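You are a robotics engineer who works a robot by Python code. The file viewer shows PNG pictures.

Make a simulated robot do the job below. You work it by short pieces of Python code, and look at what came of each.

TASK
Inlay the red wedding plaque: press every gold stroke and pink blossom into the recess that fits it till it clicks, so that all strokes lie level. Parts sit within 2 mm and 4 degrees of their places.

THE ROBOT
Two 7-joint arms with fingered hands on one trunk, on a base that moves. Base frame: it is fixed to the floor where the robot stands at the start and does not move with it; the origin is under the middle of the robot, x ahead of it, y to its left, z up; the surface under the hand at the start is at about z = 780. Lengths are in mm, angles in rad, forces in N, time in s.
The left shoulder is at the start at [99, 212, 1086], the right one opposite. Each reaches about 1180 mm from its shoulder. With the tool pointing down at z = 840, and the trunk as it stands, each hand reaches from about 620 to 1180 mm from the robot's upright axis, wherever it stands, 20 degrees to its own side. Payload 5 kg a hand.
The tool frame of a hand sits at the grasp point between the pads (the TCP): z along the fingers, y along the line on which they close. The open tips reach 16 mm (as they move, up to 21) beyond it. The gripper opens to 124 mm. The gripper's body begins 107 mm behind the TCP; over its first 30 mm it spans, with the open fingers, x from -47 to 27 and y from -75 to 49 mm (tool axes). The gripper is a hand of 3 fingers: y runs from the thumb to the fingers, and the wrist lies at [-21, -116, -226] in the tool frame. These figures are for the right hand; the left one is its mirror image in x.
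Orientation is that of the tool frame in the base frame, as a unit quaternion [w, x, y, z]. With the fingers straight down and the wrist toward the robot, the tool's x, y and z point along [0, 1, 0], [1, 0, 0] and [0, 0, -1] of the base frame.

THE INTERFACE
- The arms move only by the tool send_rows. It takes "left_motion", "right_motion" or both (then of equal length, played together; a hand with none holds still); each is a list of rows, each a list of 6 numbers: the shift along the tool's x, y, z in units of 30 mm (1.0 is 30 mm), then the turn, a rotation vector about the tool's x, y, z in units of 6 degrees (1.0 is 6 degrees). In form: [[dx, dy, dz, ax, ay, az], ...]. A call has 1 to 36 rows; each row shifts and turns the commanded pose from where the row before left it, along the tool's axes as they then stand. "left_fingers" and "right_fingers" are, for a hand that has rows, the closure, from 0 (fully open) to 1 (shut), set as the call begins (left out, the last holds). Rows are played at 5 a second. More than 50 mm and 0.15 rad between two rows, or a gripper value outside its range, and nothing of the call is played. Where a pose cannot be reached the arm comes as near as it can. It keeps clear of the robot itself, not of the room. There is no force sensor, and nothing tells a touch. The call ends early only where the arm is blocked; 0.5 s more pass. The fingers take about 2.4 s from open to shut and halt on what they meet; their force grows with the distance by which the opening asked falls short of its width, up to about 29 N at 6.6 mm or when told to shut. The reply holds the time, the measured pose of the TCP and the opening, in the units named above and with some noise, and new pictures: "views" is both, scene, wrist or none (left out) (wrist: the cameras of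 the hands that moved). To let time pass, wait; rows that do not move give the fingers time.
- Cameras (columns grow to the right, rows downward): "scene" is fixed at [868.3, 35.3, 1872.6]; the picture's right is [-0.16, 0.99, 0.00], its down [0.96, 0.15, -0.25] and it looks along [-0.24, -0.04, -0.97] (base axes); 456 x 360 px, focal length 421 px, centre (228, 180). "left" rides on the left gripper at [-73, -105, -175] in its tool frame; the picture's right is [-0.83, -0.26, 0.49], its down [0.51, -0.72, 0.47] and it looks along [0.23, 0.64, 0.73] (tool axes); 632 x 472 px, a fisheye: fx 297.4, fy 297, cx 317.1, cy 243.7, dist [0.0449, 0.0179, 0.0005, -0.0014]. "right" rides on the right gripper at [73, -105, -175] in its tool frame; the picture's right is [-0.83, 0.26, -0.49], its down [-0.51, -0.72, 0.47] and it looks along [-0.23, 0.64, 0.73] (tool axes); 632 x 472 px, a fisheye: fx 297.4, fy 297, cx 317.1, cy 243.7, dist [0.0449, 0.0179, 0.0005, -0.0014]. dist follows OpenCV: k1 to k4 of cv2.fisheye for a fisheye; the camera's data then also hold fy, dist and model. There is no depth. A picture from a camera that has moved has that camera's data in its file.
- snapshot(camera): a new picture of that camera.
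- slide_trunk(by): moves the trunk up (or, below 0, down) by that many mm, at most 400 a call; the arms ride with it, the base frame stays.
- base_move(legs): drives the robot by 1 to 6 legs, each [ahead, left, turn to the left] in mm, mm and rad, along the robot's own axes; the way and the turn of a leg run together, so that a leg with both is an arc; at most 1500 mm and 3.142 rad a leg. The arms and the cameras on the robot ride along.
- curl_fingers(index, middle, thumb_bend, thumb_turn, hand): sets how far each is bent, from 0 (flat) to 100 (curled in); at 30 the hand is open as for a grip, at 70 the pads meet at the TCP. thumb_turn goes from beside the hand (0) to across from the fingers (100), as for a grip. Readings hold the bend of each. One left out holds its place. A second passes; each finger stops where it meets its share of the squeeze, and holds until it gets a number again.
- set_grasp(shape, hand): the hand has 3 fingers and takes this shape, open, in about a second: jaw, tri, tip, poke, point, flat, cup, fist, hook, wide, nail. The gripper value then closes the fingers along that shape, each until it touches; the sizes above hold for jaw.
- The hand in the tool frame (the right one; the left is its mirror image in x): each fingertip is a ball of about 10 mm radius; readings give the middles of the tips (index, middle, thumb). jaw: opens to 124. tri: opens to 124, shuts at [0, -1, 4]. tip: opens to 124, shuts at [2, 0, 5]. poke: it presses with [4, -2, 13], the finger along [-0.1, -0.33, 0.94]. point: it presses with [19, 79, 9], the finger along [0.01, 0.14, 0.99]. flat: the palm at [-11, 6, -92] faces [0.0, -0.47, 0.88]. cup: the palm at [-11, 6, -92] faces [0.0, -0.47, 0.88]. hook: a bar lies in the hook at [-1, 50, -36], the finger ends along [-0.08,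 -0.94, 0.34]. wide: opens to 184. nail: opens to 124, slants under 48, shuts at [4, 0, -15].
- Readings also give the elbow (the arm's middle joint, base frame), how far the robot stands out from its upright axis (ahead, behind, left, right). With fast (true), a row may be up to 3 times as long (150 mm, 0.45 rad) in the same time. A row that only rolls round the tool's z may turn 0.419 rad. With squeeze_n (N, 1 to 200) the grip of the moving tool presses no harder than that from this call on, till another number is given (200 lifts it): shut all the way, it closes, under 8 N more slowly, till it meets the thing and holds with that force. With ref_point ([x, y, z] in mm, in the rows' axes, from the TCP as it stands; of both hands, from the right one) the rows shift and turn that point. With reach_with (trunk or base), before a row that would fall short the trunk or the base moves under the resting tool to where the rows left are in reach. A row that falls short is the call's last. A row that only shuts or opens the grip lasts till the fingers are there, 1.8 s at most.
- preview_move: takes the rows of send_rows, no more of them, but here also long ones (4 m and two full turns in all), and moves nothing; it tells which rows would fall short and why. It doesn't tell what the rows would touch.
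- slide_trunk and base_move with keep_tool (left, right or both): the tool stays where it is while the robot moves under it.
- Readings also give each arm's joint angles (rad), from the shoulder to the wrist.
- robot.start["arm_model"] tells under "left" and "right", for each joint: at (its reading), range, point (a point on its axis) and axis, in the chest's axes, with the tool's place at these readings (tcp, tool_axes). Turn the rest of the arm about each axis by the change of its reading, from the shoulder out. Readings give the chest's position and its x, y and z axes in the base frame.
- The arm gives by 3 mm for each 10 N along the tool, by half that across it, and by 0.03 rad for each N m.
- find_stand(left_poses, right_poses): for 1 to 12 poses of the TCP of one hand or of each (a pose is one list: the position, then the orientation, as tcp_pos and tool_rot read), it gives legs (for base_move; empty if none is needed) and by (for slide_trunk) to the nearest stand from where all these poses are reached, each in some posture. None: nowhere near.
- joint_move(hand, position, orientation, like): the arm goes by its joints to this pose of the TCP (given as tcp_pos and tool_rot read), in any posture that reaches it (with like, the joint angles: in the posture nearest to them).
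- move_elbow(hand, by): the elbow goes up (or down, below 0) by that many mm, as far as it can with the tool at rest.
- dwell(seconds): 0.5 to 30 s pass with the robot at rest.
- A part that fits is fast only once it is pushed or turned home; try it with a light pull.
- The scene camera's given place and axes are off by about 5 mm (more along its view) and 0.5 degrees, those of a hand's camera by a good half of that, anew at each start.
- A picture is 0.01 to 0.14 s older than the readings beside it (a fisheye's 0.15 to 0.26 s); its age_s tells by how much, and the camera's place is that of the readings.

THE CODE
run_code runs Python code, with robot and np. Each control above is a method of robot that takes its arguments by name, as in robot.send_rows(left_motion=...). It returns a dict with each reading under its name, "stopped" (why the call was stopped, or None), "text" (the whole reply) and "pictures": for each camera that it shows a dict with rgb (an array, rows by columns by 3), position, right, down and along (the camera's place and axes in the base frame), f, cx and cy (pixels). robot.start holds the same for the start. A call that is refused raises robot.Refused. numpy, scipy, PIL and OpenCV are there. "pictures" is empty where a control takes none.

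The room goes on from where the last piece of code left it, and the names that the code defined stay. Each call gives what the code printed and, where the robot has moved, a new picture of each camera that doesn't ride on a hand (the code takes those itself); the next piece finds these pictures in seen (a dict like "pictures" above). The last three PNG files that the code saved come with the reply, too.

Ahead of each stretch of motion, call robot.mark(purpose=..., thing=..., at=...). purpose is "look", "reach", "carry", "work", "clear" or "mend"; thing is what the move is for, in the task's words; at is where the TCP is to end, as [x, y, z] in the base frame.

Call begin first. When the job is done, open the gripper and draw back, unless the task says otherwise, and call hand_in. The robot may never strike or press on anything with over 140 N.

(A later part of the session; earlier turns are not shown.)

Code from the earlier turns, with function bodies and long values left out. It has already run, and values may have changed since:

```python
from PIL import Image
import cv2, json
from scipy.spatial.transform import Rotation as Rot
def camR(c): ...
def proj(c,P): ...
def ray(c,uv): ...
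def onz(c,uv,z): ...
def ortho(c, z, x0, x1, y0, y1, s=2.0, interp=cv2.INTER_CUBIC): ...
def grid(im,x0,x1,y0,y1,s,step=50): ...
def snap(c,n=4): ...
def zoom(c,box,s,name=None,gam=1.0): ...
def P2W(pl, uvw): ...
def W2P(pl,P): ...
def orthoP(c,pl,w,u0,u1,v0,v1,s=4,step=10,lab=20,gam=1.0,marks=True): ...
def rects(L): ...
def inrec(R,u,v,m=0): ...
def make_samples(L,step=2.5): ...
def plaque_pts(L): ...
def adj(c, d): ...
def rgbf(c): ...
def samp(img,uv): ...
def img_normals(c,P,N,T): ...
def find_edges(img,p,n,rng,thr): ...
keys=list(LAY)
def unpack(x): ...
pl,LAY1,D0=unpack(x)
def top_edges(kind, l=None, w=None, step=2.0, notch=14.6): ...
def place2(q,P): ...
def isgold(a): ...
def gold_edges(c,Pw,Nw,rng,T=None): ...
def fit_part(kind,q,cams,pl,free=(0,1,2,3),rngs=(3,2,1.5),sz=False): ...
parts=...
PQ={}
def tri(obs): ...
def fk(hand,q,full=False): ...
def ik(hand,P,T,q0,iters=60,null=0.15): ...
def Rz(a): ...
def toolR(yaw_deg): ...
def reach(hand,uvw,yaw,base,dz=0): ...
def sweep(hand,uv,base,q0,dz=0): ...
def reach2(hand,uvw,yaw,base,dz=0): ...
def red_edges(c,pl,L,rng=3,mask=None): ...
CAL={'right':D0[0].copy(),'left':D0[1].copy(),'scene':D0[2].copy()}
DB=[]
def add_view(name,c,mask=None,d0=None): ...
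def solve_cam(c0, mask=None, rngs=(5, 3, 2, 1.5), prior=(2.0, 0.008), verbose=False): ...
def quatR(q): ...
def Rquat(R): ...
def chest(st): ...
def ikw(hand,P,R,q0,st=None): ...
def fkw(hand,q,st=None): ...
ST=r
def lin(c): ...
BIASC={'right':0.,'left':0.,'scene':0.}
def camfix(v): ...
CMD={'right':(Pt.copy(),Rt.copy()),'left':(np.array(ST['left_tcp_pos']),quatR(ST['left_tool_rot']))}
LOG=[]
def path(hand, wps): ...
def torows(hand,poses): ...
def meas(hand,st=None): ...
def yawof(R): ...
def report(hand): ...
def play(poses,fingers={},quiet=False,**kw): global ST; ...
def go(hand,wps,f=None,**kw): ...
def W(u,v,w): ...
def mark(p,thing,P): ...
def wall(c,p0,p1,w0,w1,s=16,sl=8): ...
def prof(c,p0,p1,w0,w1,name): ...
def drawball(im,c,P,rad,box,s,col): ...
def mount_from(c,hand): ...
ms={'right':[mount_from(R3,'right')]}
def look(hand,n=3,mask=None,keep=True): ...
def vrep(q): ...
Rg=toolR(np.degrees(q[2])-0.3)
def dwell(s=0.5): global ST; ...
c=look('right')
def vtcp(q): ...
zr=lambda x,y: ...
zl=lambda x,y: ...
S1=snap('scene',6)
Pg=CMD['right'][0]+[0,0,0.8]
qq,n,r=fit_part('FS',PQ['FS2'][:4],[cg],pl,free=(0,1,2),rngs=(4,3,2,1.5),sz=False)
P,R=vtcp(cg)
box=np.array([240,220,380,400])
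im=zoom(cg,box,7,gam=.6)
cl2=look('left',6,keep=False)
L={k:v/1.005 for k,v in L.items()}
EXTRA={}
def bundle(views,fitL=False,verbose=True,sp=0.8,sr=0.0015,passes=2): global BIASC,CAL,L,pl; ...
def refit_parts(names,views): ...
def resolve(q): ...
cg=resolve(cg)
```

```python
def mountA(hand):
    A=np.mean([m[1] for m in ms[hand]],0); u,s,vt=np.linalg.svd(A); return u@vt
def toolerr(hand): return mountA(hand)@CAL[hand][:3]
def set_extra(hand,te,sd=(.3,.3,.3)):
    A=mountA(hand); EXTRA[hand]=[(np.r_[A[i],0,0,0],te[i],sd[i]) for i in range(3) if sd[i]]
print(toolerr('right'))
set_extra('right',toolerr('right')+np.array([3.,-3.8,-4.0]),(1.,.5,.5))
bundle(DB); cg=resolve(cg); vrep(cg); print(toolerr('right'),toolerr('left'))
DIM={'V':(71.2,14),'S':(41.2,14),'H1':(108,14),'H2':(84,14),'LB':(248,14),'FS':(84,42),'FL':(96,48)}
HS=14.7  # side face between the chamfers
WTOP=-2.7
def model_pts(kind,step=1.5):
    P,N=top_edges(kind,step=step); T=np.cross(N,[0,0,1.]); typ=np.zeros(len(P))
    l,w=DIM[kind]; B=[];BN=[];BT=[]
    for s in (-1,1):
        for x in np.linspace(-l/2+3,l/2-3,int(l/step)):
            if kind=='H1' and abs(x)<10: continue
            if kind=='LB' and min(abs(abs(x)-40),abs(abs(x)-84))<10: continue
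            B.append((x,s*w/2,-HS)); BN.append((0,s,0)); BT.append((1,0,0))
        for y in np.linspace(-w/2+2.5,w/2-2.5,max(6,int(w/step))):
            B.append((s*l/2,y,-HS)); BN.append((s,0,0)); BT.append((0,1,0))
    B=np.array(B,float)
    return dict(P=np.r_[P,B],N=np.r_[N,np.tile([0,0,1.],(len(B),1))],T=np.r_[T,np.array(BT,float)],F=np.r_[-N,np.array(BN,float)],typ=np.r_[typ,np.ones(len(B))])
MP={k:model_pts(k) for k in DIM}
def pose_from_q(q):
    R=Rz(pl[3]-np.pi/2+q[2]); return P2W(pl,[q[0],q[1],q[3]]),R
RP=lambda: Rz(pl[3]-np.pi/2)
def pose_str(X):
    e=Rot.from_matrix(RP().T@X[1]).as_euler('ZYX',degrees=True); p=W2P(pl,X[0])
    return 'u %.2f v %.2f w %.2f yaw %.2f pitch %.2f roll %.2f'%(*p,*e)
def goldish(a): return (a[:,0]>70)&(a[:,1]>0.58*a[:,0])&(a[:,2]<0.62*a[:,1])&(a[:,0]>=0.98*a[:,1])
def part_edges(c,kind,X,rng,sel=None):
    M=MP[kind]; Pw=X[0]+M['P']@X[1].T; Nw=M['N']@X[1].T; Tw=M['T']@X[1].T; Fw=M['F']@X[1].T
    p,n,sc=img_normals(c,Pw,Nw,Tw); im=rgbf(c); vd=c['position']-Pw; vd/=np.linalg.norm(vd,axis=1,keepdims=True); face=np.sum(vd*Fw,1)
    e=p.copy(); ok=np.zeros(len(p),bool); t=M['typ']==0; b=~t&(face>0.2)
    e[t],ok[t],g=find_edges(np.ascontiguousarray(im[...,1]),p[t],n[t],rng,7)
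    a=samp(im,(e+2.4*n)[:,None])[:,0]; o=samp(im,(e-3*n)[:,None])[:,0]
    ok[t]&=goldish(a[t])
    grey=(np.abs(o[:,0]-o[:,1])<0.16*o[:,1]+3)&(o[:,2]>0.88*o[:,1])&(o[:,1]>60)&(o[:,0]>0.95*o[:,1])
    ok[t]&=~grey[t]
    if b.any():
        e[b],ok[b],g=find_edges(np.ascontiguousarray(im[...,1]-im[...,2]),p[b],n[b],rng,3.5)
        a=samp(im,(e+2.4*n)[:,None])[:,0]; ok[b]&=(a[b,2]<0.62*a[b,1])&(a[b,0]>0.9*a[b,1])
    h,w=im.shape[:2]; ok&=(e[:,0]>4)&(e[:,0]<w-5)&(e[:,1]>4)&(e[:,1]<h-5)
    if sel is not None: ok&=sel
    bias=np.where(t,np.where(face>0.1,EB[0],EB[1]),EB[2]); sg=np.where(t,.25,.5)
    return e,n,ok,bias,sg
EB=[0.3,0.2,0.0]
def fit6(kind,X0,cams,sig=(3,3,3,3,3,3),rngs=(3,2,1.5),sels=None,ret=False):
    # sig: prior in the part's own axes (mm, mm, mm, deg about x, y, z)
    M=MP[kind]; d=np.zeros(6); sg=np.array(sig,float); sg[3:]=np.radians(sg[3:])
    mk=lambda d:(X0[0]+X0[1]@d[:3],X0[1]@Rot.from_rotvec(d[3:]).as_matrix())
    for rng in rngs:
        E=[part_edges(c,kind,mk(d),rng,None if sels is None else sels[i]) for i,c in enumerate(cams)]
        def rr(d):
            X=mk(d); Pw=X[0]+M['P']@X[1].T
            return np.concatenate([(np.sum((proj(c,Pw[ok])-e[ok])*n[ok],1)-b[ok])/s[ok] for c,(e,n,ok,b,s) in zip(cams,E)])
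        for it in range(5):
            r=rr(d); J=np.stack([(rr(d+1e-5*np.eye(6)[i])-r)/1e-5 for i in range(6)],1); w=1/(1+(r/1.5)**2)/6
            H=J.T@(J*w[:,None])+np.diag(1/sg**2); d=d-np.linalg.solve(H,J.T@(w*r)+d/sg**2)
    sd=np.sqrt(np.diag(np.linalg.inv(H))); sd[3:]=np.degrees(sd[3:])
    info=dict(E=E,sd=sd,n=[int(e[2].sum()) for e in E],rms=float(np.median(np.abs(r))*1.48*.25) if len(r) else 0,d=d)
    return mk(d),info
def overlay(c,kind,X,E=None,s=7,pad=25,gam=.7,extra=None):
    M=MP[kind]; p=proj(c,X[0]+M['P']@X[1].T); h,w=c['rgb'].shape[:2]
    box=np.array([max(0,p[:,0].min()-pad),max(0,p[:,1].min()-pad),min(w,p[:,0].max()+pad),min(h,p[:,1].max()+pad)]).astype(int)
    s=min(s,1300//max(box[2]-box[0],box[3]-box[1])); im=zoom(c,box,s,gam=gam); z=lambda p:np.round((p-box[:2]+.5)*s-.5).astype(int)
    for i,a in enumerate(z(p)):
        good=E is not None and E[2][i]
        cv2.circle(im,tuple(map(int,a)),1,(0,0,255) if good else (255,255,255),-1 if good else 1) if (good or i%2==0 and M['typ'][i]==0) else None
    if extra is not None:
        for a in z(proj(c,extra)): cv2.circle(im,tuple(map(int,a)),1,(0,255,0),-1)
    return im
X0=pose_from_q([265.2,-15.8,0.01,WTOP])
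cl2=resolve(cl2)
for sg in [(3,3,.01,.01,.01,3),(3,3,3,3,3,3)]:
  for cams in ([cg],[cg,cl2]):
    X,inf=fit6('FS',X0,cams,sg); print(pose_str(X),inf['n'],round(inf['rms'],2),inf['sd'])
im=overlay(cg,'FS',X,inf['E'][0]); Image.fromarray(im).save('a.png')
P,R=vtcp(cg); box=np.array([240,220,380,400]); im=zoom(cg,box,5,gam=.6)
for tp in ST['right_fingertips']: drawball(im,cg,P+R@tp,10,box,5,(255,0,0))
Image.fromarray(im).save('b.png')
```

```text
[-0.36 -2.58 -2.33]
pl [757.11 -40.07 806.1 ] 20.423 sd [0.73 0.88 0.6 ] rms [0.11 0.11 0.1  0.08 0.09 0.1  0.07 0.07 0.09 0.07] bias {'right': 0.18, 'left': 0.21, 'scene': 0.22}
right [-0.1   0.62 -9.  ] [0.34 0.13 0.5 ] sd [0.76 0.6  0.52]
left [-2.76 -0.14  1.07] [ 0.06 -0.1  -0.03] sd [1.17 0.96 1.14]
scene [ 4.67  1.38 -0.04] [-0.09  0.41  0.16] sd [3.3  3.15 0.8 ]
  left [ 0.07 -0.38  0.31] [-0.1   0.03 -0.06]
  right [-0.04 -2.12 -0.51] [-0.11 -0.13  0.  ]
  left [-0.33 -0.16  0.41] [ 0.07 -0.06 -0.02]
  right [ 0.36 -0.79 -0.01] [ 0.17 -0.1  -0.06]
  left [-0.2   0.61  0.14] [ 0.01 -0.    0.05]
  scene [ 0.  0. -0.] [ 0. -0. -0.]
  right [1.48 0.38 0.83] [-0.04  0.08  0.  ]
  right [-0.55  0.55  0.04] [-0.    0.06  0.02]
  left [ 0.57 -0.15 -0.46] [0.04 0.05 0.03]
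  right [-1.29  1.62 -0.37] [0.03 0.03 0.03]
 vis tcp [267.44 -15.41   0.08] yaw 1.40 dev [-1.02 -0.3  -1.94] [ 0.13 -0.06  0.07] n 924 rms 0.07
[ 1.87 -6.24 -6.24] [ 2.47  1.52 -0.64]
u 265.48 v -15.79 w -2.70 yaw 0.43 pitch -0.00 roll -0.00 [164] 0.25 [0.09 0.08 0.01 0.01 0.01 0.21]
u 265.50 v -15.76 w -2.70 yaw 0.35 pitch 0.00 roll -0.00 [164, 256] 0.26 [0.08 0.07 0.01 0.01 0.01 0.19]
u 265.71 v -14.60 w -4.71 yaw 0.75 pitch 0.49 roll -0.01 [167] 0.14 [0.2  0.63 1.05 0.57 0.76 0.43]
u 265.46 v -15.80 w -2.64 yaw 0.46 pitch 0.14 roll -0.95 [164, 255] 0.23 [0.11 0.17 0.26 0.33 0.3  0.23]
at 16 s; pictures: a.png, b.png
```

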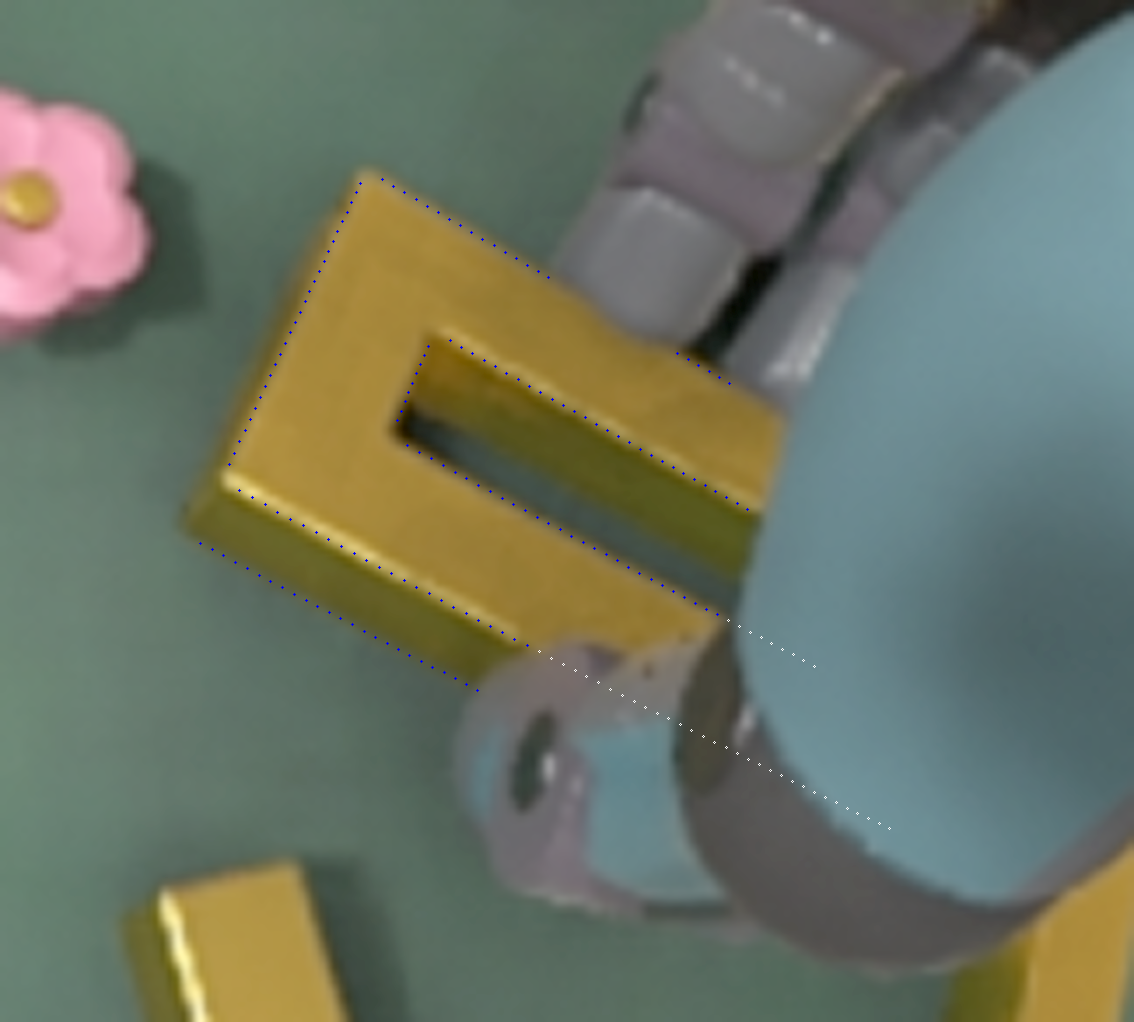

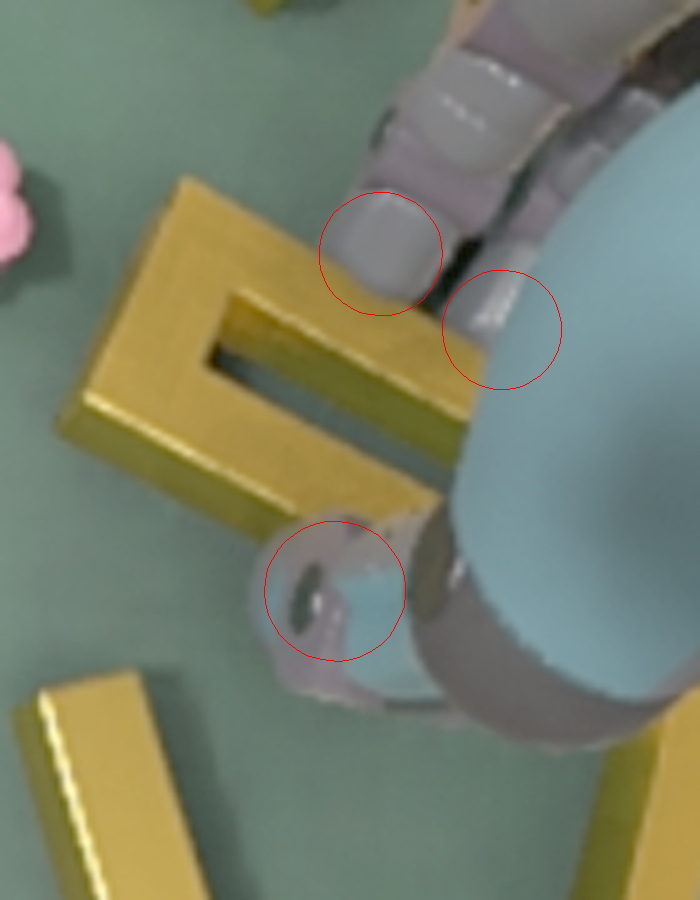

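```python
def groups(c,kind,X):
    M=MP[kind]; e,n,ok,b,s=part_edges(c,kind,X,2); Pw=X[0]+M['P']@X[1].T; r=np.sum((proj(c,Pw)-e)*n,1)
    vd=c['position']-Pw; dist=np.linalg.norm(vd,axis=1); vd/=dist[:,None]; face=np.sum(vd*(M['F']@X[1].T),1)
    key=np.c_[M['typ'],M['F'][:,:2],np.round(np.sum(M['P']*M['F'],1))]; out=[]
    for k in np.unique(key,axis=0):
        m=(key==k).all(1)&ok
        if m.sum()>=5: out.append((int(k[0]),k[1:].astype(int).tolist(),round(float(face[m].mean()),2),round(float(np.median(r[m])),2),int(m.sum()),round(float(dist[m].mean()))))
    return out
rv=[v for v in DB if v['cam']=='right']
AC=[camfix(v) for v in DB[:-1]]
for nm in ['FS2','FL2']:
    kind=parts[nm][0]; X,inf=fit6(kind,pose_from_q(PQ[nm]),AC,(3,3,3,.01,.01,3)); print(nm,pose_str(X),inf['n'],inf['rms'])
    for v in rv[2:5]:
        print('  view'); 
        for g in groups(camfix(v),kind,X): print('    ',g)
```

```text
FS2 u 265.85 v -19.25 w -2.70 yaw 1.49 pitch 0.00 roll -0.00 [186, 288, 56, 341, 287, 344, 272, 209, 189, 310] 0.28033940361351906
  view
     (0, [-1, 0, -28], 0.31, -0.09, 9, 323)
     (0, [-1, 0, 42], 0.09, 0.07, 28, 309)
     (0, [0, -1, -7], 0.37, 0.21, 37, 319)
     (0, [0, -1, 21], 0.29, 0.16, 49, 309)
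     (0, [0, 1, -7], -0.33, -0.12, 37, 314)
     (0, [0, 1, 21], -0.4, -0.04, 56, 325)
     (0, [1, 0, -28], -0.14, -0.16, 9, 311)
     (0, [1, 0, 42], -0.34, 0.2, 10, 332)
     (1, [0, -1, 21], 0.27, -0.3, 36, 325)
  view
     (0, [-1, 0, 42], 0.13, 0.26, 28, 235)
     (0, [0, -1, -7], 0.47, 0.25, 35, 247)
     (0, [0, -1, 21], 0.38, 0.19, 30, 230)
     (0, [0, 1, -7], -0.42, -0.18, 31, 239)
     (0, [0, 1, 21], -0.51, -0.06, 45, 252)
     (0, [1, 0, -28], -0.19, -0.54, 9, 237)
     (1, [0, -1, 21], 0.36, -0.15, 32, 244)
  view
     (0, [-1, 0, 42], 0.15, 0.26, 28, 215)
     (0, [0, -1, -7], 0.51, 0.2, 27, 226)
     (0, [0, -1, 21], 0.41, 0.24, 31, 210)
     (0, [0, 1, -7], -0.46, -0.13, 28, 219)
     (0, [0, 1, 21], -0.55, -0.07, 38, 232)
     (0, [1, 0, -28], -0.21, -0.45, 9, 217)
     (1, [0, -1, 21], 0.39, -0.33, 28, 223)
FL2 u 221.48 v 106.96 w -2.33 yaw 67.71 pitch -0.00 roll 0.00 [340, 403, 283, 404, 340, 399, 372, 340, 340, 403] 0.3167805846224985
  view
     (0, [-1, 0, -34], 0.67, 0.42, 13, 396)
     (0, [-1, 0, 48], 0.52, 0.32, 32, 347)
     (0, [0, -1, -10], 0.21, -0.06, 45, 376)
     (0, [0, -1, 24], 0.12, 0.06, 64, 371)
     (0, [0, 1, -10], -0.16, 0.02, 45, 372)
     (0, [0, 1, 24], -0.24, 0.05, 64, 379)
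     (0, [1, 0, -34], -0.55, 0.33, 13, 354)
     (0, [1, 0, 48], -0.68, 0.3, 32, 405)
     (1, [-1, 0, 48], 0.51, -0.51, 32, 359)
  view
     (0, [-1, 0, -34], 0.77, 0.56, 13, 340)
     (0, [-1, 0, 48], 0.64, 0.43, 32, 281)
     (0, [0, -1, -10], 0.24, -0.11, 45, 317)
     (0, [0, -1, 24], 0.14, -0.09, 64, 310)
     (0, [0, 1, -10], -0.18, -0.01, 45, 312)
     (0, [0, 1, 24], -0.28, 0.03, 64, 321)
     (0, [1, 0, -34], -0.67, 0.27, 13, 290)
     (0, [1, 0, 48], -0.79, 0.23, 32, 351)
     (1, [-1, 0, 48], 0.62, -0.37, 32, 292)
  view
     (0, [-1, 0, -34], 0.8, 0.6, 13, 326)
     (0, [-1, 0, 48], 0.68, 0.42, 32, 265)
     (0, [0, -1, -10], 0.25, -0.08, 45, 302)
     (0, [0, -1, 24], 0.14, -0.11, 64, 295)
     (0, [0, 1, -10], -0.18, 0.02, 45, 297)
     (0, [0, 1, 24], -0.29, -0.08, 64, 306)
     (0, [1, 0, -34], -0.71, 0.24, 13, 274)
     (0, [1, 0, 48], -0.82, 0.2, 32, 337)
     (1, [-1, 0, 48], 0.66, -0.37, 32, 275)
at 16 s; pictures: none, as the robot has not moved
```

```python
WTOP=-2.5; HS=14.8; MP={k:model_pts(k) for k in DIM}
_pe=part_edges
def part_edges(c,kind,X,rng,sel=None):
    e,n,ok,b,s=_pe(c,kind,X,rng,sel); M=MP[kind]; Pw=X[0]+M['P']@X[1].T
    vd=c['position']-Pw; vd/=np.linalg.norm(vd,axis=1,keepdims=True); face=np.sum(vd*(M['F']@X[1].T),1)
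    b=np.where(M['typ']==0,np.where(face>0,0.6*face,np.maximum(0,(-face-.45)*.8)),-0.3)
    if c['cam']!='right': b=b+0.1
    return e,n,ok,b,s
def arc(hand,P1,R1,up0=20,up1=15,h=25,vmax=42,acc=11,v0=7,v1=5,start=None):
    P0,R0_=start or CMD[hand]; z=np.array([0,0,1.]); A=P0+up0*z; B=P1+up1*z
    top=max(A[2],B[2])+h
    c1=A.copy(); c1[2]=top if up0>0 else A[2]+(B[2]-A[2])*.15; c2=B.copy(); c2[2]=top if up0>0 else B[2]+min(80,max(h,(A[2]-B[2])*.5))
    if up0<=0: c1[:2]=A[:2]+(B[:2]-A[:2])*.4
    t=np.linspace(0,1,200)[:,None]; bz=(1-t)**3*A+3*t*(1-t)**2*c1+3*t*t*(1-t)*c2+t**3*B
    s=np.linspace(0,1,30)[:,None]; pts=np.r_[P0+(A-P0)*s,bz,B+(P1-B)*s]
    tt=t[:,0]; fr=np.r_[np.zeros(30),0.5*tt+0.5*(3*tt**2-2*tt**3),np.ones(30)]
    rv=Rot.from_matrix(R0_.T@R1).as_rotvec(); ds=np.linalg.norm(np.diff(pts,axis=0),axis=1); S=np.r_[0,np.cumsum(ds)]; Sm=(S[1:]+S[:-1])/2
    v=np.minimum(vmax,np.minimum(np.sqrt(v0**2+2*acc*Sm),np.sqrt(v1**2+2*acc*(S[-1]-Sm))))
    dt=np.maximum(ds/v,np.diff(fr)*np.linalg.norm(rv)/0.135)+1e-9; T=np.r_[0,np.cumsum(dt)]; n=max(1,int(np.ceil(T[-1])))
    ti=np.arange(1,n+1)/n*T[-1]
    return [(np.array([np.interp(a,T,pts[:,i]) for i in range(3)]),R0_@Rot.from_rotvec(rv*np.interp(a,T,fr)).as_matrix()) for a in ti]
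def hold(p,n=2): return list(p)+[p[-1]]*n
def inv(X): return (-X[1].T@X[0],X[1].T)
def mul(A,B): return (A[0]+A[1]@B[0],A[1]@B[1])
def cmd_for(c,Tvis):
    # commanded pose that brings the seen TCP to Tvis, by the offset seen in picture c
    P,R=vtcp(c); Pc,Rc=c['cmd']
    return (Tvis[0]+(Pc-P),(Rc@R.T)@Tvis[1])
X,inf=fit6('FS',pose_from_q([265.5,-15.8,0.008,WTOP]),[cg,cl2],(3,3,.3,.5,.3,3)); print(pose_str(X),inf['n'],inf['rms'])
HP={'right':mul(inv(vtcp(cg)),X)}; print(HP['right'][0])
SL={'FSr':(62,25.1,0),'FSl':(-62,25.1,0),'FLr':(62,-92,0),'FLl':(-62,-92,0),'H2r':(62,66.1,0),'H2l':(-62,66.1,0),'H1r':(62,94.1,0),'H1l':(-62,94.1,0),'Sr':(62,94.1,90),'Sl':(-62,94.1,90),'V1':(-84,-31.95,90),'V2':(-40,-31.95,90),'V3':(40,-31.95,90),'V4':(84,-31.95,90),'LB':(0,-31.95,0)}
def slot_pose(slot,gap,flip=0):
    u,v,a=SL[slot]; return pose_from_q([u,v,np.radians(a+flip),WTOP+18+gap])
Tv=mul(slot_pose('FSr',5),inv(HP['right'])); Tc=cmd_for(cg,Tv); print(W2P(pl,Tc[0]),yawof(Tc[1]))
refit_parts(['FL1'],DB[:8]); q=PQ['FL1']
PL_=W(q[0],q[1],35); RL_=toolR(np.degrees(q[2])-180)
pr=arc('right',*Tc,up0=24,up1=8,h=15); pL=arc('left',PL_,RL_,up0=0,up1=15)
print(len(pr),len(pL)); print(np.array([W2P(pl,p[0]) for p in pr]).round(0).tolist()); print(np.array([W2P(pl,p[0]) for p in pL]).round(0).tolist())
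n=max(len(pr),len(pL))
print(robot.preview_move(left_motion=torows('left',hold(pL,n-len(pL))),right_motion=torows('right',hold(pr,n-len(pr))))['text'])
```

```text
u 265.27 v -15.82 w -2.50 yaw 0.64 pitch 0.26 roll -0.62 [164, 258] 0.20756635018062314
[ 2.18 -0.37  2.59]
[65.18 25.76 25.03] 0.6977468566477967
FL1 [-277.17   57.04] 95.2 [-2.55  0.9   0.76] [27, 232, 232, 232, 20, 232, 232, 0] 0.1
9 14
[[268.0, -15.0, 14.0], [262.0, -14.0, 32.0], [231.0, -8.0, 39.0], [192.0, 0.0, 43.0], [153.0, 8.0, 44.0], [114.0, 16.0, 43.0], [85.0, 22.0, 40.0], [66.0, 26.0, 35.0], [65.0, 26.0, 25.0]]
[[-430.0, -195.0, 292.0], [-419.0, -177.0, 284.0], [-404.0, -152.0, 272.0], [-385.0, -122.0, 254.0], [-367.0, -91.0, 234.0], [-350.0, -63.0, 213.0], [-334.0, -37.0, 191.0], [-320.0, -13.0, 169.0], [-306.0, 9.0, 145.0], [-294.0, 28.0, 120.0], [-284.0, 45.0, 93.0], [-278.0, 55.0, 65.0], [-277.0, 57.0, 45.0], [-277.0, 57.0, 35.0]]
every row is in reach
left fingertips at the last pose, as now bent (base frame): [[736.0, 171.0, 838.0], [759.0, 182.0, 837.0], [683.0, 304.0, 840.0]]
right fingertips at the last pose, as now bent (base frame): [[827.0, -74.0, 826.0], [836.0, -97.0, 826.0], [777.0, -102.0, 828.0]]
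at 16 s; pictures: scene
```

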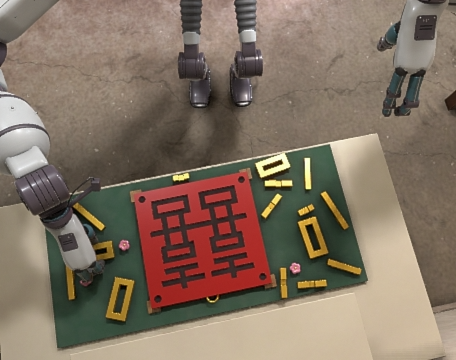

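```python
arc.__defaults__=(20,15,25,42,7,4,3,None)
pr=arc('right',*Tc,up0=24,up1=8,h=15); pL=arc('left',PL_,RL_,up0=0,up1=15)
mark('carry','small gold frame stroke (right)',Tc[0])
n=max(len(pr),len(pL))+1
play({'right':hold(pr,n-len(pr)),'left':hold(pL,n-len(pL))},{'left':0.5})
cr=look('right',4); vrep(cr); cl=look('left',4); vrep(cl)
Xp=mul(vtcp(cr),HP['right']); print('pred',pose_str(Xp))
for sg in [(2,2,.3,.5,.3,2),(3,3,3,3,3,3)]:
  for cams in ([cr],[cr,cl]):
    X,inf=fit6('FS',Xp,cams,sg); print(pose_str(X),inf['n'],round(inf['rms'],2),inf['sd'])
Image.fromarray(overlay(cr,'FS',X,inf['E'][0])).save('a.png'); Image.fromarray(overlay(cl,'FS',X,inf['E'][1],s=10)).save('b.png')
Image.fromarray(np.hstack([cl['rgb'],cr['rgb']])).save('c.png')
```

```text
right t=19.4 tcp [65.75 26.62 25.3 ] yaw 0.61 dev [0.56 0.86 0.27] [ 0.22  0.13 -0.09] w 37.3 tips [[9.4, 27.8, 4.1], [-15.7, 27.6, 5.4], [-1.4, -28.9, 2.8]]  
left t=19.4 tcp [-275.14   57.41   37.  ] yaw -84.55 dev [2.03 0.37 2.  ] [-0.27  0.17  0.23] w 60.2 tips [[-8.1, 40.2, 4.9], [15.6, 40.5, 4.4], [0.5, -41.9, 3.4]]  
 vis tcp [65.21 26.75 23.48] yaw 0.76 dev [ 0.03  0.99 -1.55] [0.25 0.04 0.06] n 1036 rms 0.12
 vis tcp [-277.82   56.11   37.89] yaw -84.62 dev [-0.66 -0.93  2.89] [-0.23  0.27  0.15] n 1186 rms 0.15
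pred u 63.04 v 26.38 w 20.89 yaw -0.00 pitch 0.15 roll -0.06
u 63.09 v 26.22 w 20.83 yaw 1.13 pitch 0.17 roll -0.46 [168] 0.13 [0.1  0.18 0.28 0.29 0.28 0.24]
u 63.10 v 25.90 w 21.30 yaw 0.74 pitch -0.30 roll -0.55 [166, 241] 0.22 [0.09 0.08 0.12 0.26 0.16 0.17]
u 63.03 v 26.25 w 20.78 yaw 1.36 pitch 0.60 roll -0.70 [168] 0.12 [0.21 0.6  0.99 0.54 0.75 0.43]
u 63.09 v 25.83 w 21.43 yaw 0.64 pitch -0.54 roll -0.80 [166, 241] 0.21 [0.1  0.09 0.13 0.3  0.18 0.17]
at 19 s; pictures: scene, a.png, b.png, c.png
```

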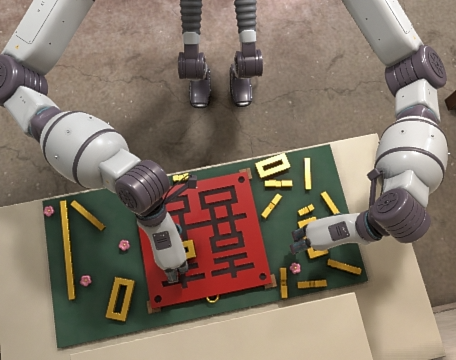

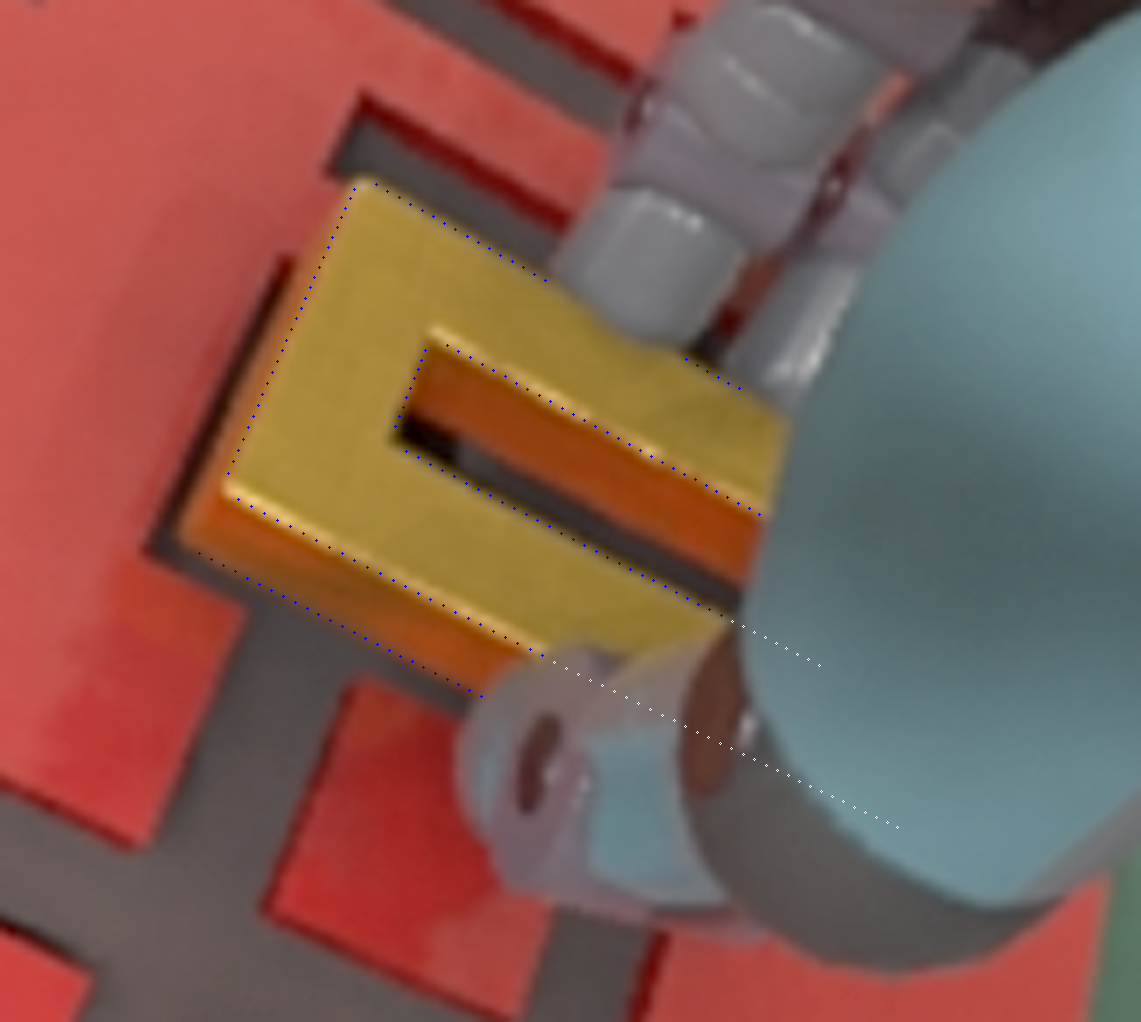

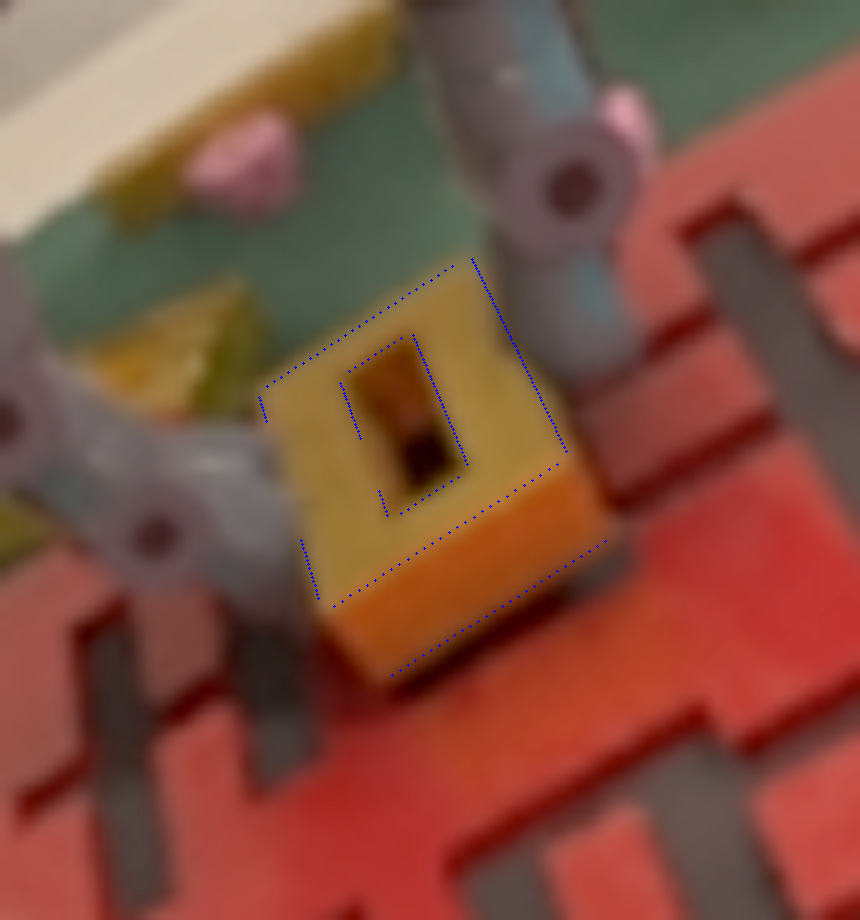

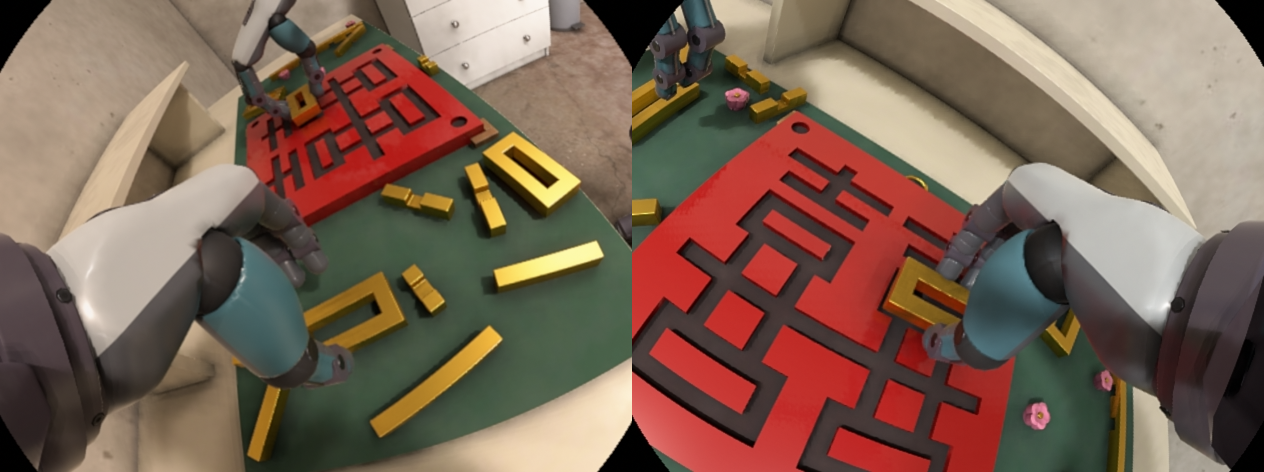

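```python
OTHER={'right':'left','left':'right'}
def part_now(hand,kind,sig=(1.5,1.5,.6,.8,.6,1.5),other=True,n=3,show=False):
    c=look(hand,n); cams=[c]
    if other: 
        o=look(OTHER[hand],n,keep=False)
        if o['nfit']>200: cams.append(o)
    T=vtcp(c); Xp=mul(T,HP[hand]); X,inf=fit6(kind,Xp,cams,sig); HP[hand]=mul(inv(T),X)
    vrep(c); print(' part',pose_str(X),'gap %.2f'%(W2P(pl,X[0])[2]-WTOP-18),inf['n'],'rms %.2f'%inf['rms'],'slip',inf['d'][:3],np.degrees(inf['d'][3:]))
    if show:
        Image.fromarray(overlay(c,kind,X,inf['E'][0],s=6)).save('a.png')
        if len(cams)>1: Image.fromarray(overlay(cams[1],kind,X,inf['E'][1],s=7)).save('b.png')
    return c,X,cams
def part_to(hand,c,Xd,step=4,nh=2,**kw):
    Tc=cmd_for(c,mul(Xd,inv(HP[hand]))); return play({hand:hold(path(hand,[(Tc[0],Tc[1],step)]),nh)},**kw)
X,inf=fit6('FS',Xp,[cr,cl],(2,2,.5,.6,.5,2)); HP['right']=mul(inv(vtcp(cr)),X); print(pose_str(X))
part_to('right',cr,slot_pose('FSr',1.0),step=3)
cr,X,cams=part_now('right','FS',show=True); vrep(cams[1])
```

```text
u 63.10 v 25.87 w 21.37 yaw 0.69 pitch -0.43 roll -0.62
right t=20.4 tcp [64.14 24.87 20.  ] yaw 0.03 dev [ 0.02 -0.08 -0.15] [-0.16  0.11  0.03] w 37.3 tips [[9.4, 27.8, 4.1], [-15.7, 27.6, 5.4], [-1.4, -28.9, 2.8]]  
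 vis tcp [63.75 26.   17.99] yaw -0.22 dev [-0.37  1.05 -2.16] [ 0.14  0.08 -0.22] n 997 rms 0.11
 part u 61.74 v 24.73 w 16.54 yaw -0.67 pitch -1.14 roll -0.16 gap 1.04 [167, 244] rms 0.25 slip [ 0.14 -0.44  0.65] [-0.09 -1.05 -0.39]
 vis tcp [-277.76   56.05   37.76] yaw -84.58 dev [-0.59 -0.98  2.76] [-0.21  0.24  0.2 ] n 1141 rms 0.14
at 20 s; pictures: scene, a.png, b.png
```

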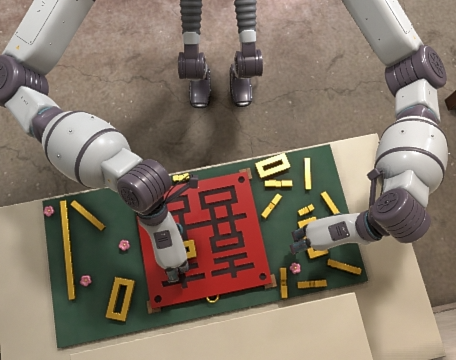

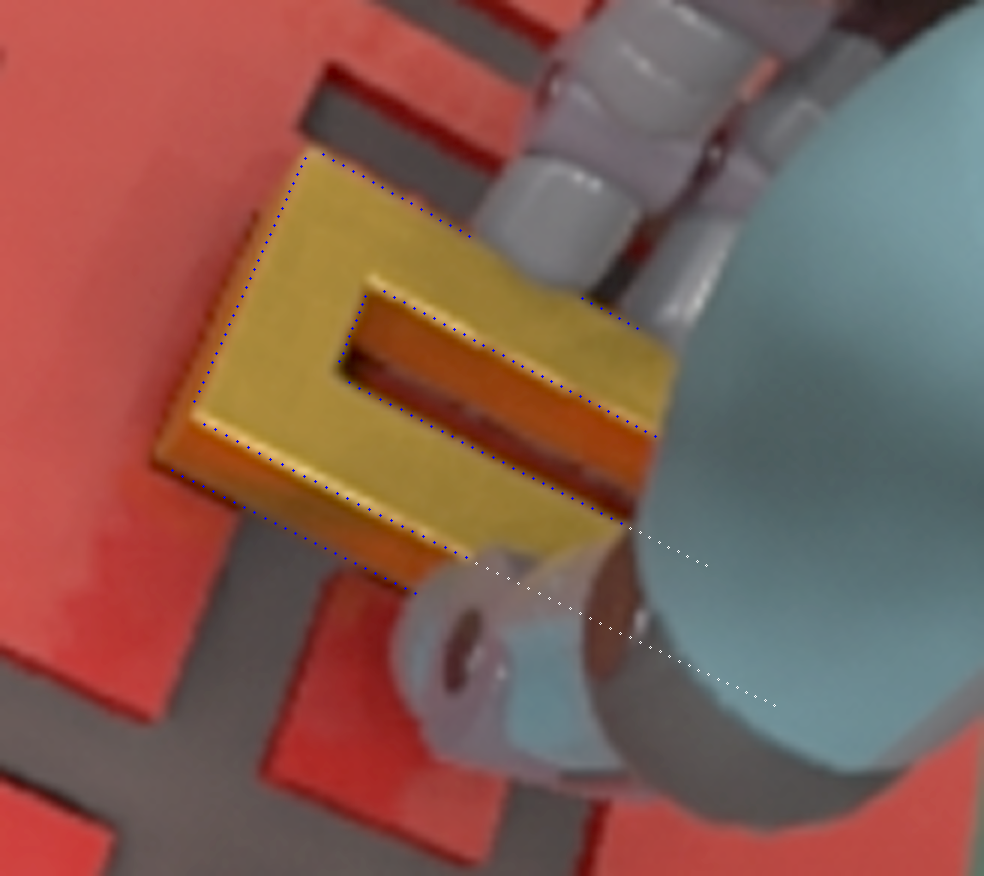

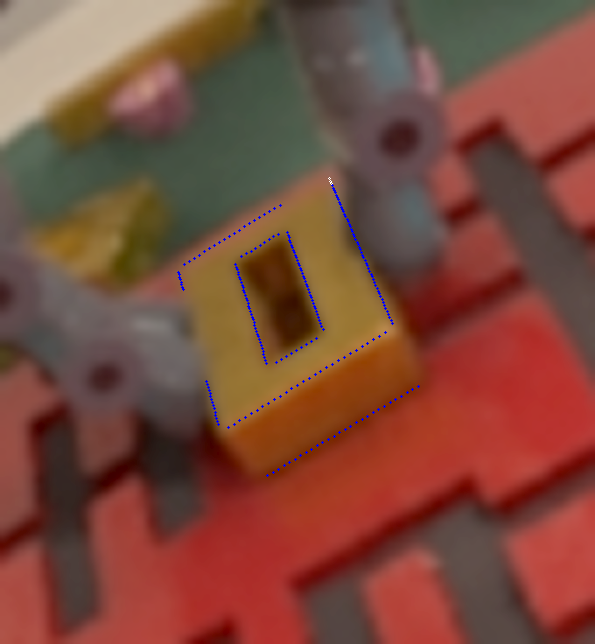

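```python
def chans(c):
    if 'chG' not in c:
        im=rgbf(c); c['chG']=np.ascontiguousarray(im[...,1]); c['chY']=np.ascontiguousarray(im[...,1]-im[...,2])
    return c['chG'],c['chY']
FB={'near':0.6,'far0':0.0,'far':0.8,'bot':-0.3}
def part_edges(c,kind,X,rng,sel=None):
    M=MP[kind]; Pw=X[0]+M['P']@X[1].T; Nw=M['N']@X[1].T; Tw=M['T']@X[1].T; Fw=M['F']@X[1].T
    p,n,sc=img_normals(c,Pw,Nw,Tw); im=rgbf(c); vd=c['position']-Pw; vd/=np.linalg.norm(vd,axis=1,keepdims=True); face=np.sum(vd*Fw,1)
    e=p.copy(); ok=np.zeros(len(p),bool); t=M['typ']==0; b=~t&(face>0.25); near=t&(face>0.13); far=t&(face<0.02); G,Y=chans(c)
    for m,img,thr in ((near,G,7),(far,Y,7),(b,Y,3.5)):
        if m.any(): e[m],ok[m],g=find_edges(img,p[m],n[m],rng,thr)
    a=samp(im,(e+2.4*n)[:,None])[:,0]; o=samp(im,(e-3*n)[:,None])[:,0]
    ok[t]&=goldish(a[t])
    grey=(np.abs(o[:,0]-o[:,1])<0.16*o[:,1]+3)&(o[:,2]>0.88*o[:,1])&(o[:,1]>60)&(o[:,0]>0.95*o[:,1])
    teal=(o[:,2]>1.15*o[:,0])&(o[:,2]>o[:,1])
    ok[t]&=~(grey|teal)[t]
    ok[b]&=(a[b,2]<0.62*a[b,1])&(a[b,0]>0.9*a[b,1])
    h,w=im.shape[:2]; ok&=(e[:,0]>4)&(e[:,0]<w-5)&(e[:,1]>4)&(e[:,1]<h-5)
    if sel is not None: ok&=sel
    bias=np.where(t,np.where(face>0.05,FB['near']*face,FB['far0']+np.maximum(0,(-face-.45)*FB['far'])),FB['bot']); sg=np.where(t,.25,.5)
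    return e,n,ok,bias,sg
bundle(DB,verbose=True)
AC=[camfix(v) for v in DB]
for nm,use in [('FL2',AC),('FL1',AC),('FS1',AC)]:
    kind=parts[nm][0]; X_,inf=fit6(kind,pose_from_q(PQ[nm]),use,(3,3,3,.01,.01,3)); print(nm,pose_str(X_),inf['n'],inf['rms'])
    for v in ([rv[3]] if nm=='FL2' else [[v for v in DB if v['cam']=='left'][-1]]):
        for g in groups(camfix(v),kind,X_): print('    ',g)
cr=resolve(cr); cl=resolve(cams[1])
for cc in ([cr],[cr,cl]):
    X,inf=fit6('FS',slot_pose('FSr',0.6),cc,(2,2,1,1,1,2)); print(pose_str(X),inf['n'],inf['rms'],inf['sd'])
for v in (cr,cl):
    for g in groups(v,'FS',X): print('    ',g)
    print()
```

```text
pl [757.24 -40.74 806.18] 20.468 sd [0.49 0.63 0.57] rms [0.08 0.09 0.1  0.07 0.07 0.09 0.07 0.11 0.13 0.11] bias {'right': 0.18, 'left': 0.22, 'scene': 0.22}
right [ 0.48  0.88 -8.74] [0.38 0.12 0.49] sd [0.57 0.5  0.48]
left [-2.17 -0.91  0.11] [ 0.05 -0.08 -0.04] sd [0.78 0.67 0.79]
scene [ 4.34  1.36 -0.1 ] [-0.09  0.39  0.12] sd [3.27 3.13 0.78]
  right [ 0.26 -0.93  0.07] [ 0.15 -0.08 -0.05]
  left [-0.18  0.75 -0.29] [0.03 0.01 0.09]
  scene [ 0.  0. -0.] [ 0. -0. -0.]
  right [1.4  0.25 0.91] [-0.06  0.09  0.01]
  right [-0.62  0.43  0.13] [-0.03  0.08  0.03]
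  left [ 0.58 -0.01 -0.87] [0.06 0.06 0.07]
  right [-1.37  1.5  -0.28] [0.01 0.05 0.03]
  right [ 0.23 -0.05 -0.18] [-0.01 -0.11  0.08]
  left [-0.54 -0.12  1.37] [-0.05  0.07 -0.14]
  right [ 0.69  0.41 -0.28] [ 0.16  0.01 -0.13]
FL2 u 221.53 v 107.11 w -2.59 yaw 67.70 pitch 0.01 roll 0.00 [275, 396, 232, 394, 276, 388, 263, 322, 321, 393, 328, 129, 176, 114] 0.23871186674825398
     (0, [-1, 0, -34], 0.77, 0.47, 13, 340)
     (0, [-1, 0, 48], 0.64, 0.37, 32, 282)
     (0, [0, -1, -10], 0.24, -0.19, 45, 317)
     (0, [0, -1, 24], 0.14, -0.17, 47, 301)
     (0, [0, 1, -10], -0.18, -0.07, 44, 312)
     (0, [0, 1, 24], -0.28, -0.1, 64, 321)
     (0, [1, 0, -34], -0.67, 0.13, 13, 291)
     (0, [1, 0, 48], -0.79, 0.11, 32, 351)
     (1, [-1, 0, 48], 0.62, -0.47, 32, 293)
FL1 u -277.37 v 57.12 w -2.52 yaw 95.17 pitch 0.00 roll -0.00 [68, 337, 404, 333, 44, 335, 295, 0, 0, 333, 0, 180, 220, 165] 0.20755075613528962
     (0, [0, -1, -10], -0.38, -0.52, 37, 245)
     (0, [0, -1, 24], -0.49, -0.43, 54, 260)
     (0, [0, 1, -10], 0.45, 0.36, 44, 255)
     (0, [0, 1, 24], 0.34, 0.42, 35, 236)
     (0, [1, 0, -34], -0.15, 0.66, 13, 243)
     (1, [0, 1, 24], 0.32, -0.09, 37, 250)
FS1 u -221.06 v -148.64 w -2.18 yaw 9.23 pitch 0.00 roll 0.00 [0, 243, 153, 277, 0, 277, 0, 0, 0, 273, 0, 0, 334, 0] 0.19915489040693876
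     (0, [-1, 0, -28], 0.52, 0.68, 9, 307)
     (0, [-1, 0, 42], 0.32, 0.49, 18, 280)
     (0, [0, -1, -7], -0.49, 0.54, 37, 290)
     (0, [0, -1, 21], -0.56, -0.27, 56, 305)
     (0, [0, 1, -7], 0.52, -0.2, 37, 297)
     (0, [0, 1, 21], 0.45, -0.13, 56, 284)
     (0, [1, 0, -28], -0.37, 0.06, 9, 282)
     (0, [1, 0, 42], -0.55, -0.27, 28, 314)
     (1, [-1, 0, 42], 0.31, -0.08, 28, 289)
     (1, [0, 1, 21], 0.43, 0.16, 56, 295)
u 61.72 v 25.26 w 15.65 yaw 0.35 pitch 0.28 roll -0.34 [167] 0.13744730637416708 [0.16 0.43 0.69 0.42 0.59 0.35]
u 61.79 v 25.27 w 15.67 yaw 0.10 pitch -0.10 roll -0.23 [167, 166] 0.15921171957880517 [0.09 0.1  0.14 0.29 0.18 0.19]
     (0, [-1, 0, 42], 0.14, 0.09, 28, 217)
     (0, [0, -1, -7], 0.53, 0.34, 29, 228)
     (0, [0, -1, 21], 0.45, 0.31, 25, 210)
     (0, [0, 1, -7], -0.49, 0.01, 28, 221)
     (0, [0, 1, 21], -0.58, 0.03, 23, 233)
     (0, [1, 0, -28], -0.2, -0.2, 9, 219)
     (1, [0, -1, 21], 0.42, -0.42, 25, 223)

     (0, [-1, 0, -28], 0.92, -0.19, 9, 507)
     (0, [-1, 0, 42], 0.89, 0.49, 28, 444)
     (0, [0, 1, -7], -0.09, 0.48, 36, 480)
     (0, [0, 1, 21], -0.14, -0.18, 28, 482)
     (0, [1, 0, -28], -0.89, 0.89, 9, 456)
     (0, [1, 0, 42], -0.92, 0.41, 28, 520)
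     (1, [-1, 0, 42], 0.87, -0.36, 28, 451)
at 20 s; pictures: none, as the robot has not moved
```

```python
HP['right']=mul(inv(vtcp(cr)),X); print(HP['right'][0])
part_to('right',cr,slot_pose('FSr',-2.2),step=1.3)
cr,X,cams=part_now('right','FS',show=True)
```

```text
[ 1.39 -0.52  2.3 ]
right t=21.3 tcp [63.24 23.96 19.32] yaw -0.01 dev [-0.45 -0.87  1.62] [-0.34  0.3   0.12] w 37.5 tips [[9.4, 27.8, 4.1], [-15.7, 27.6, 5.4], [-1.4, -28.9, 2.8]]  
 vis tcp [62.78 25.09 16.41] yaw -0.04 dev [-0.91  0.26 -1.28] [-0.24  0.21  0.09] n 996 rms 0.11
 part u 61.35 v 24.68 w 14.36 yaw 0.44 pitch -0.16 roll -0.47 gap -1.14 [169, 163] rms 0.24 slip [-0.03  0.06  0.26] [-0.23  0.14  0.13]
at 21 s; pictures: scene, a.png, b.png
```

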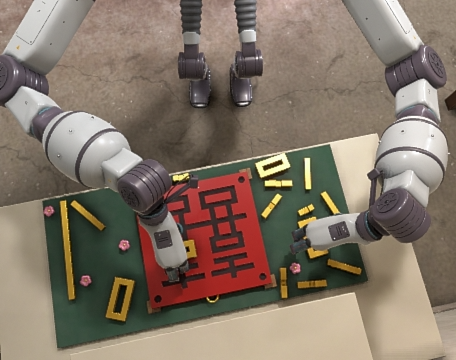

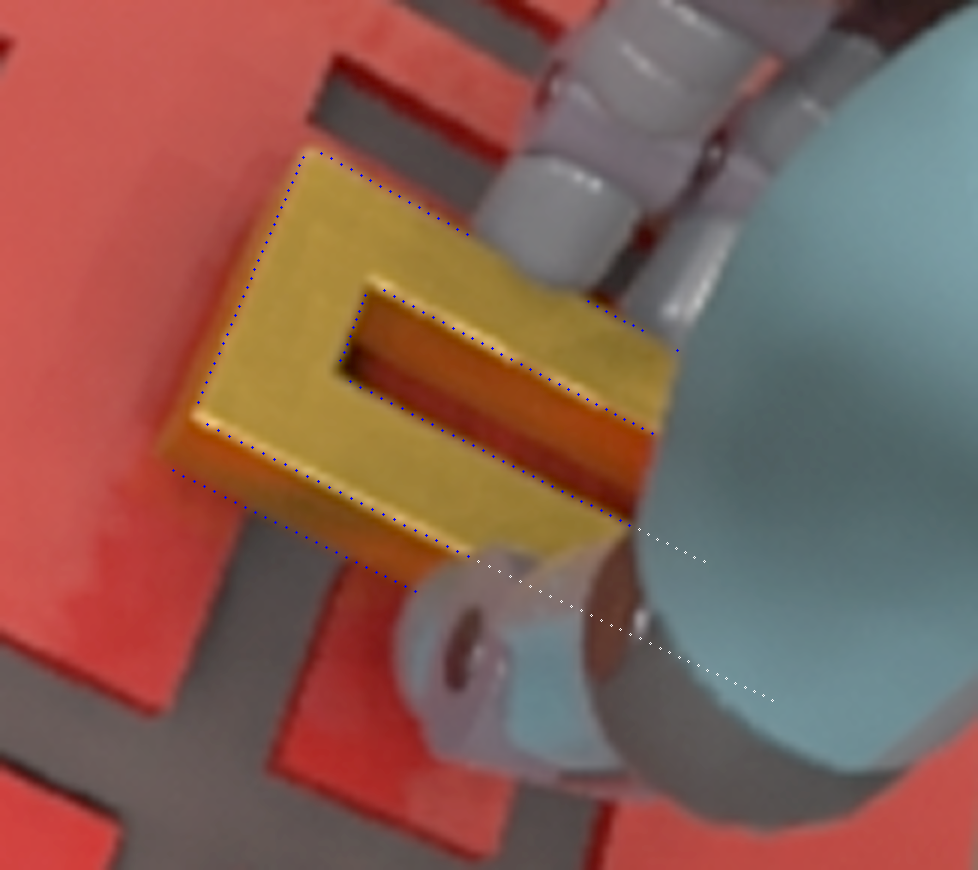

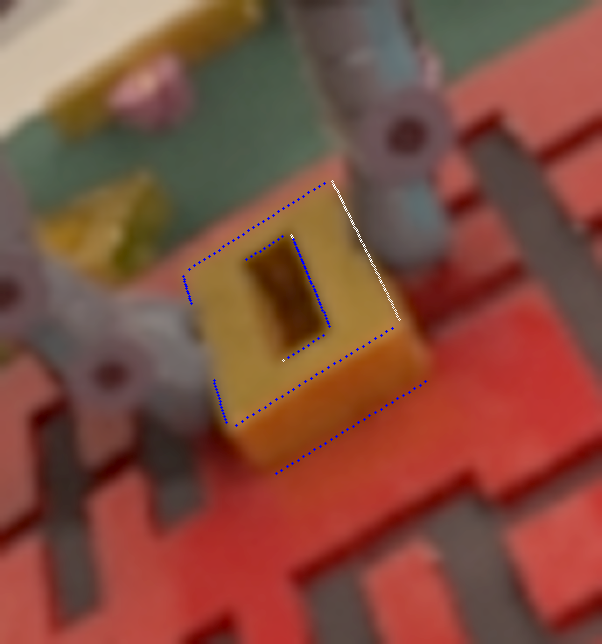

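```python
def nudge(hand,duvw,dyaw=0,step=1.5,nh=2,**kw):
    P,R=CMD[hand]; P2=P+RP()@np.array(duvw,float)
    return play({hand:hold(path(hand,[(P2,Rz(np.radians(dyaw))@R,step)]),nh)},**kw)
mark('work','small gold frame stroke (right)',CMD['right'][0]-[0,0,2])
nudge('right',[0.5,0.4,-2.0],dyaw=-0.2)
cr,X,cams=part_now('right','FS',show=True)
```

```text
right t=22.3 tcp [63.36 24.02 19.42] yaw -0.52 dev [-0.82 -1.21  3.72] [-0.21  0.08 -0.18] w 37.6 tips [[8.1, 27.9, 5.7], [-15.7, 27.6, 5.4], [-1.4, -28.9, 2.8]]  
 vis tcp [62.91 25.19 16.11] yaw -0.01 dev [-1.27 -0.04  0.42] [-0.26  0.36  0.33] n 994 rms 0.12
 part u 61.47 v 24.83 w 13.97 yaw 0.41 pitch -0.19 roll -0.63 gap -1.53 [168, 162] rms 0.26 slip [-0.02  0.06 -0.09] [-0.02 -0.07 -0.07]
at 22 s; pictures: scene, a.png, b.png
```

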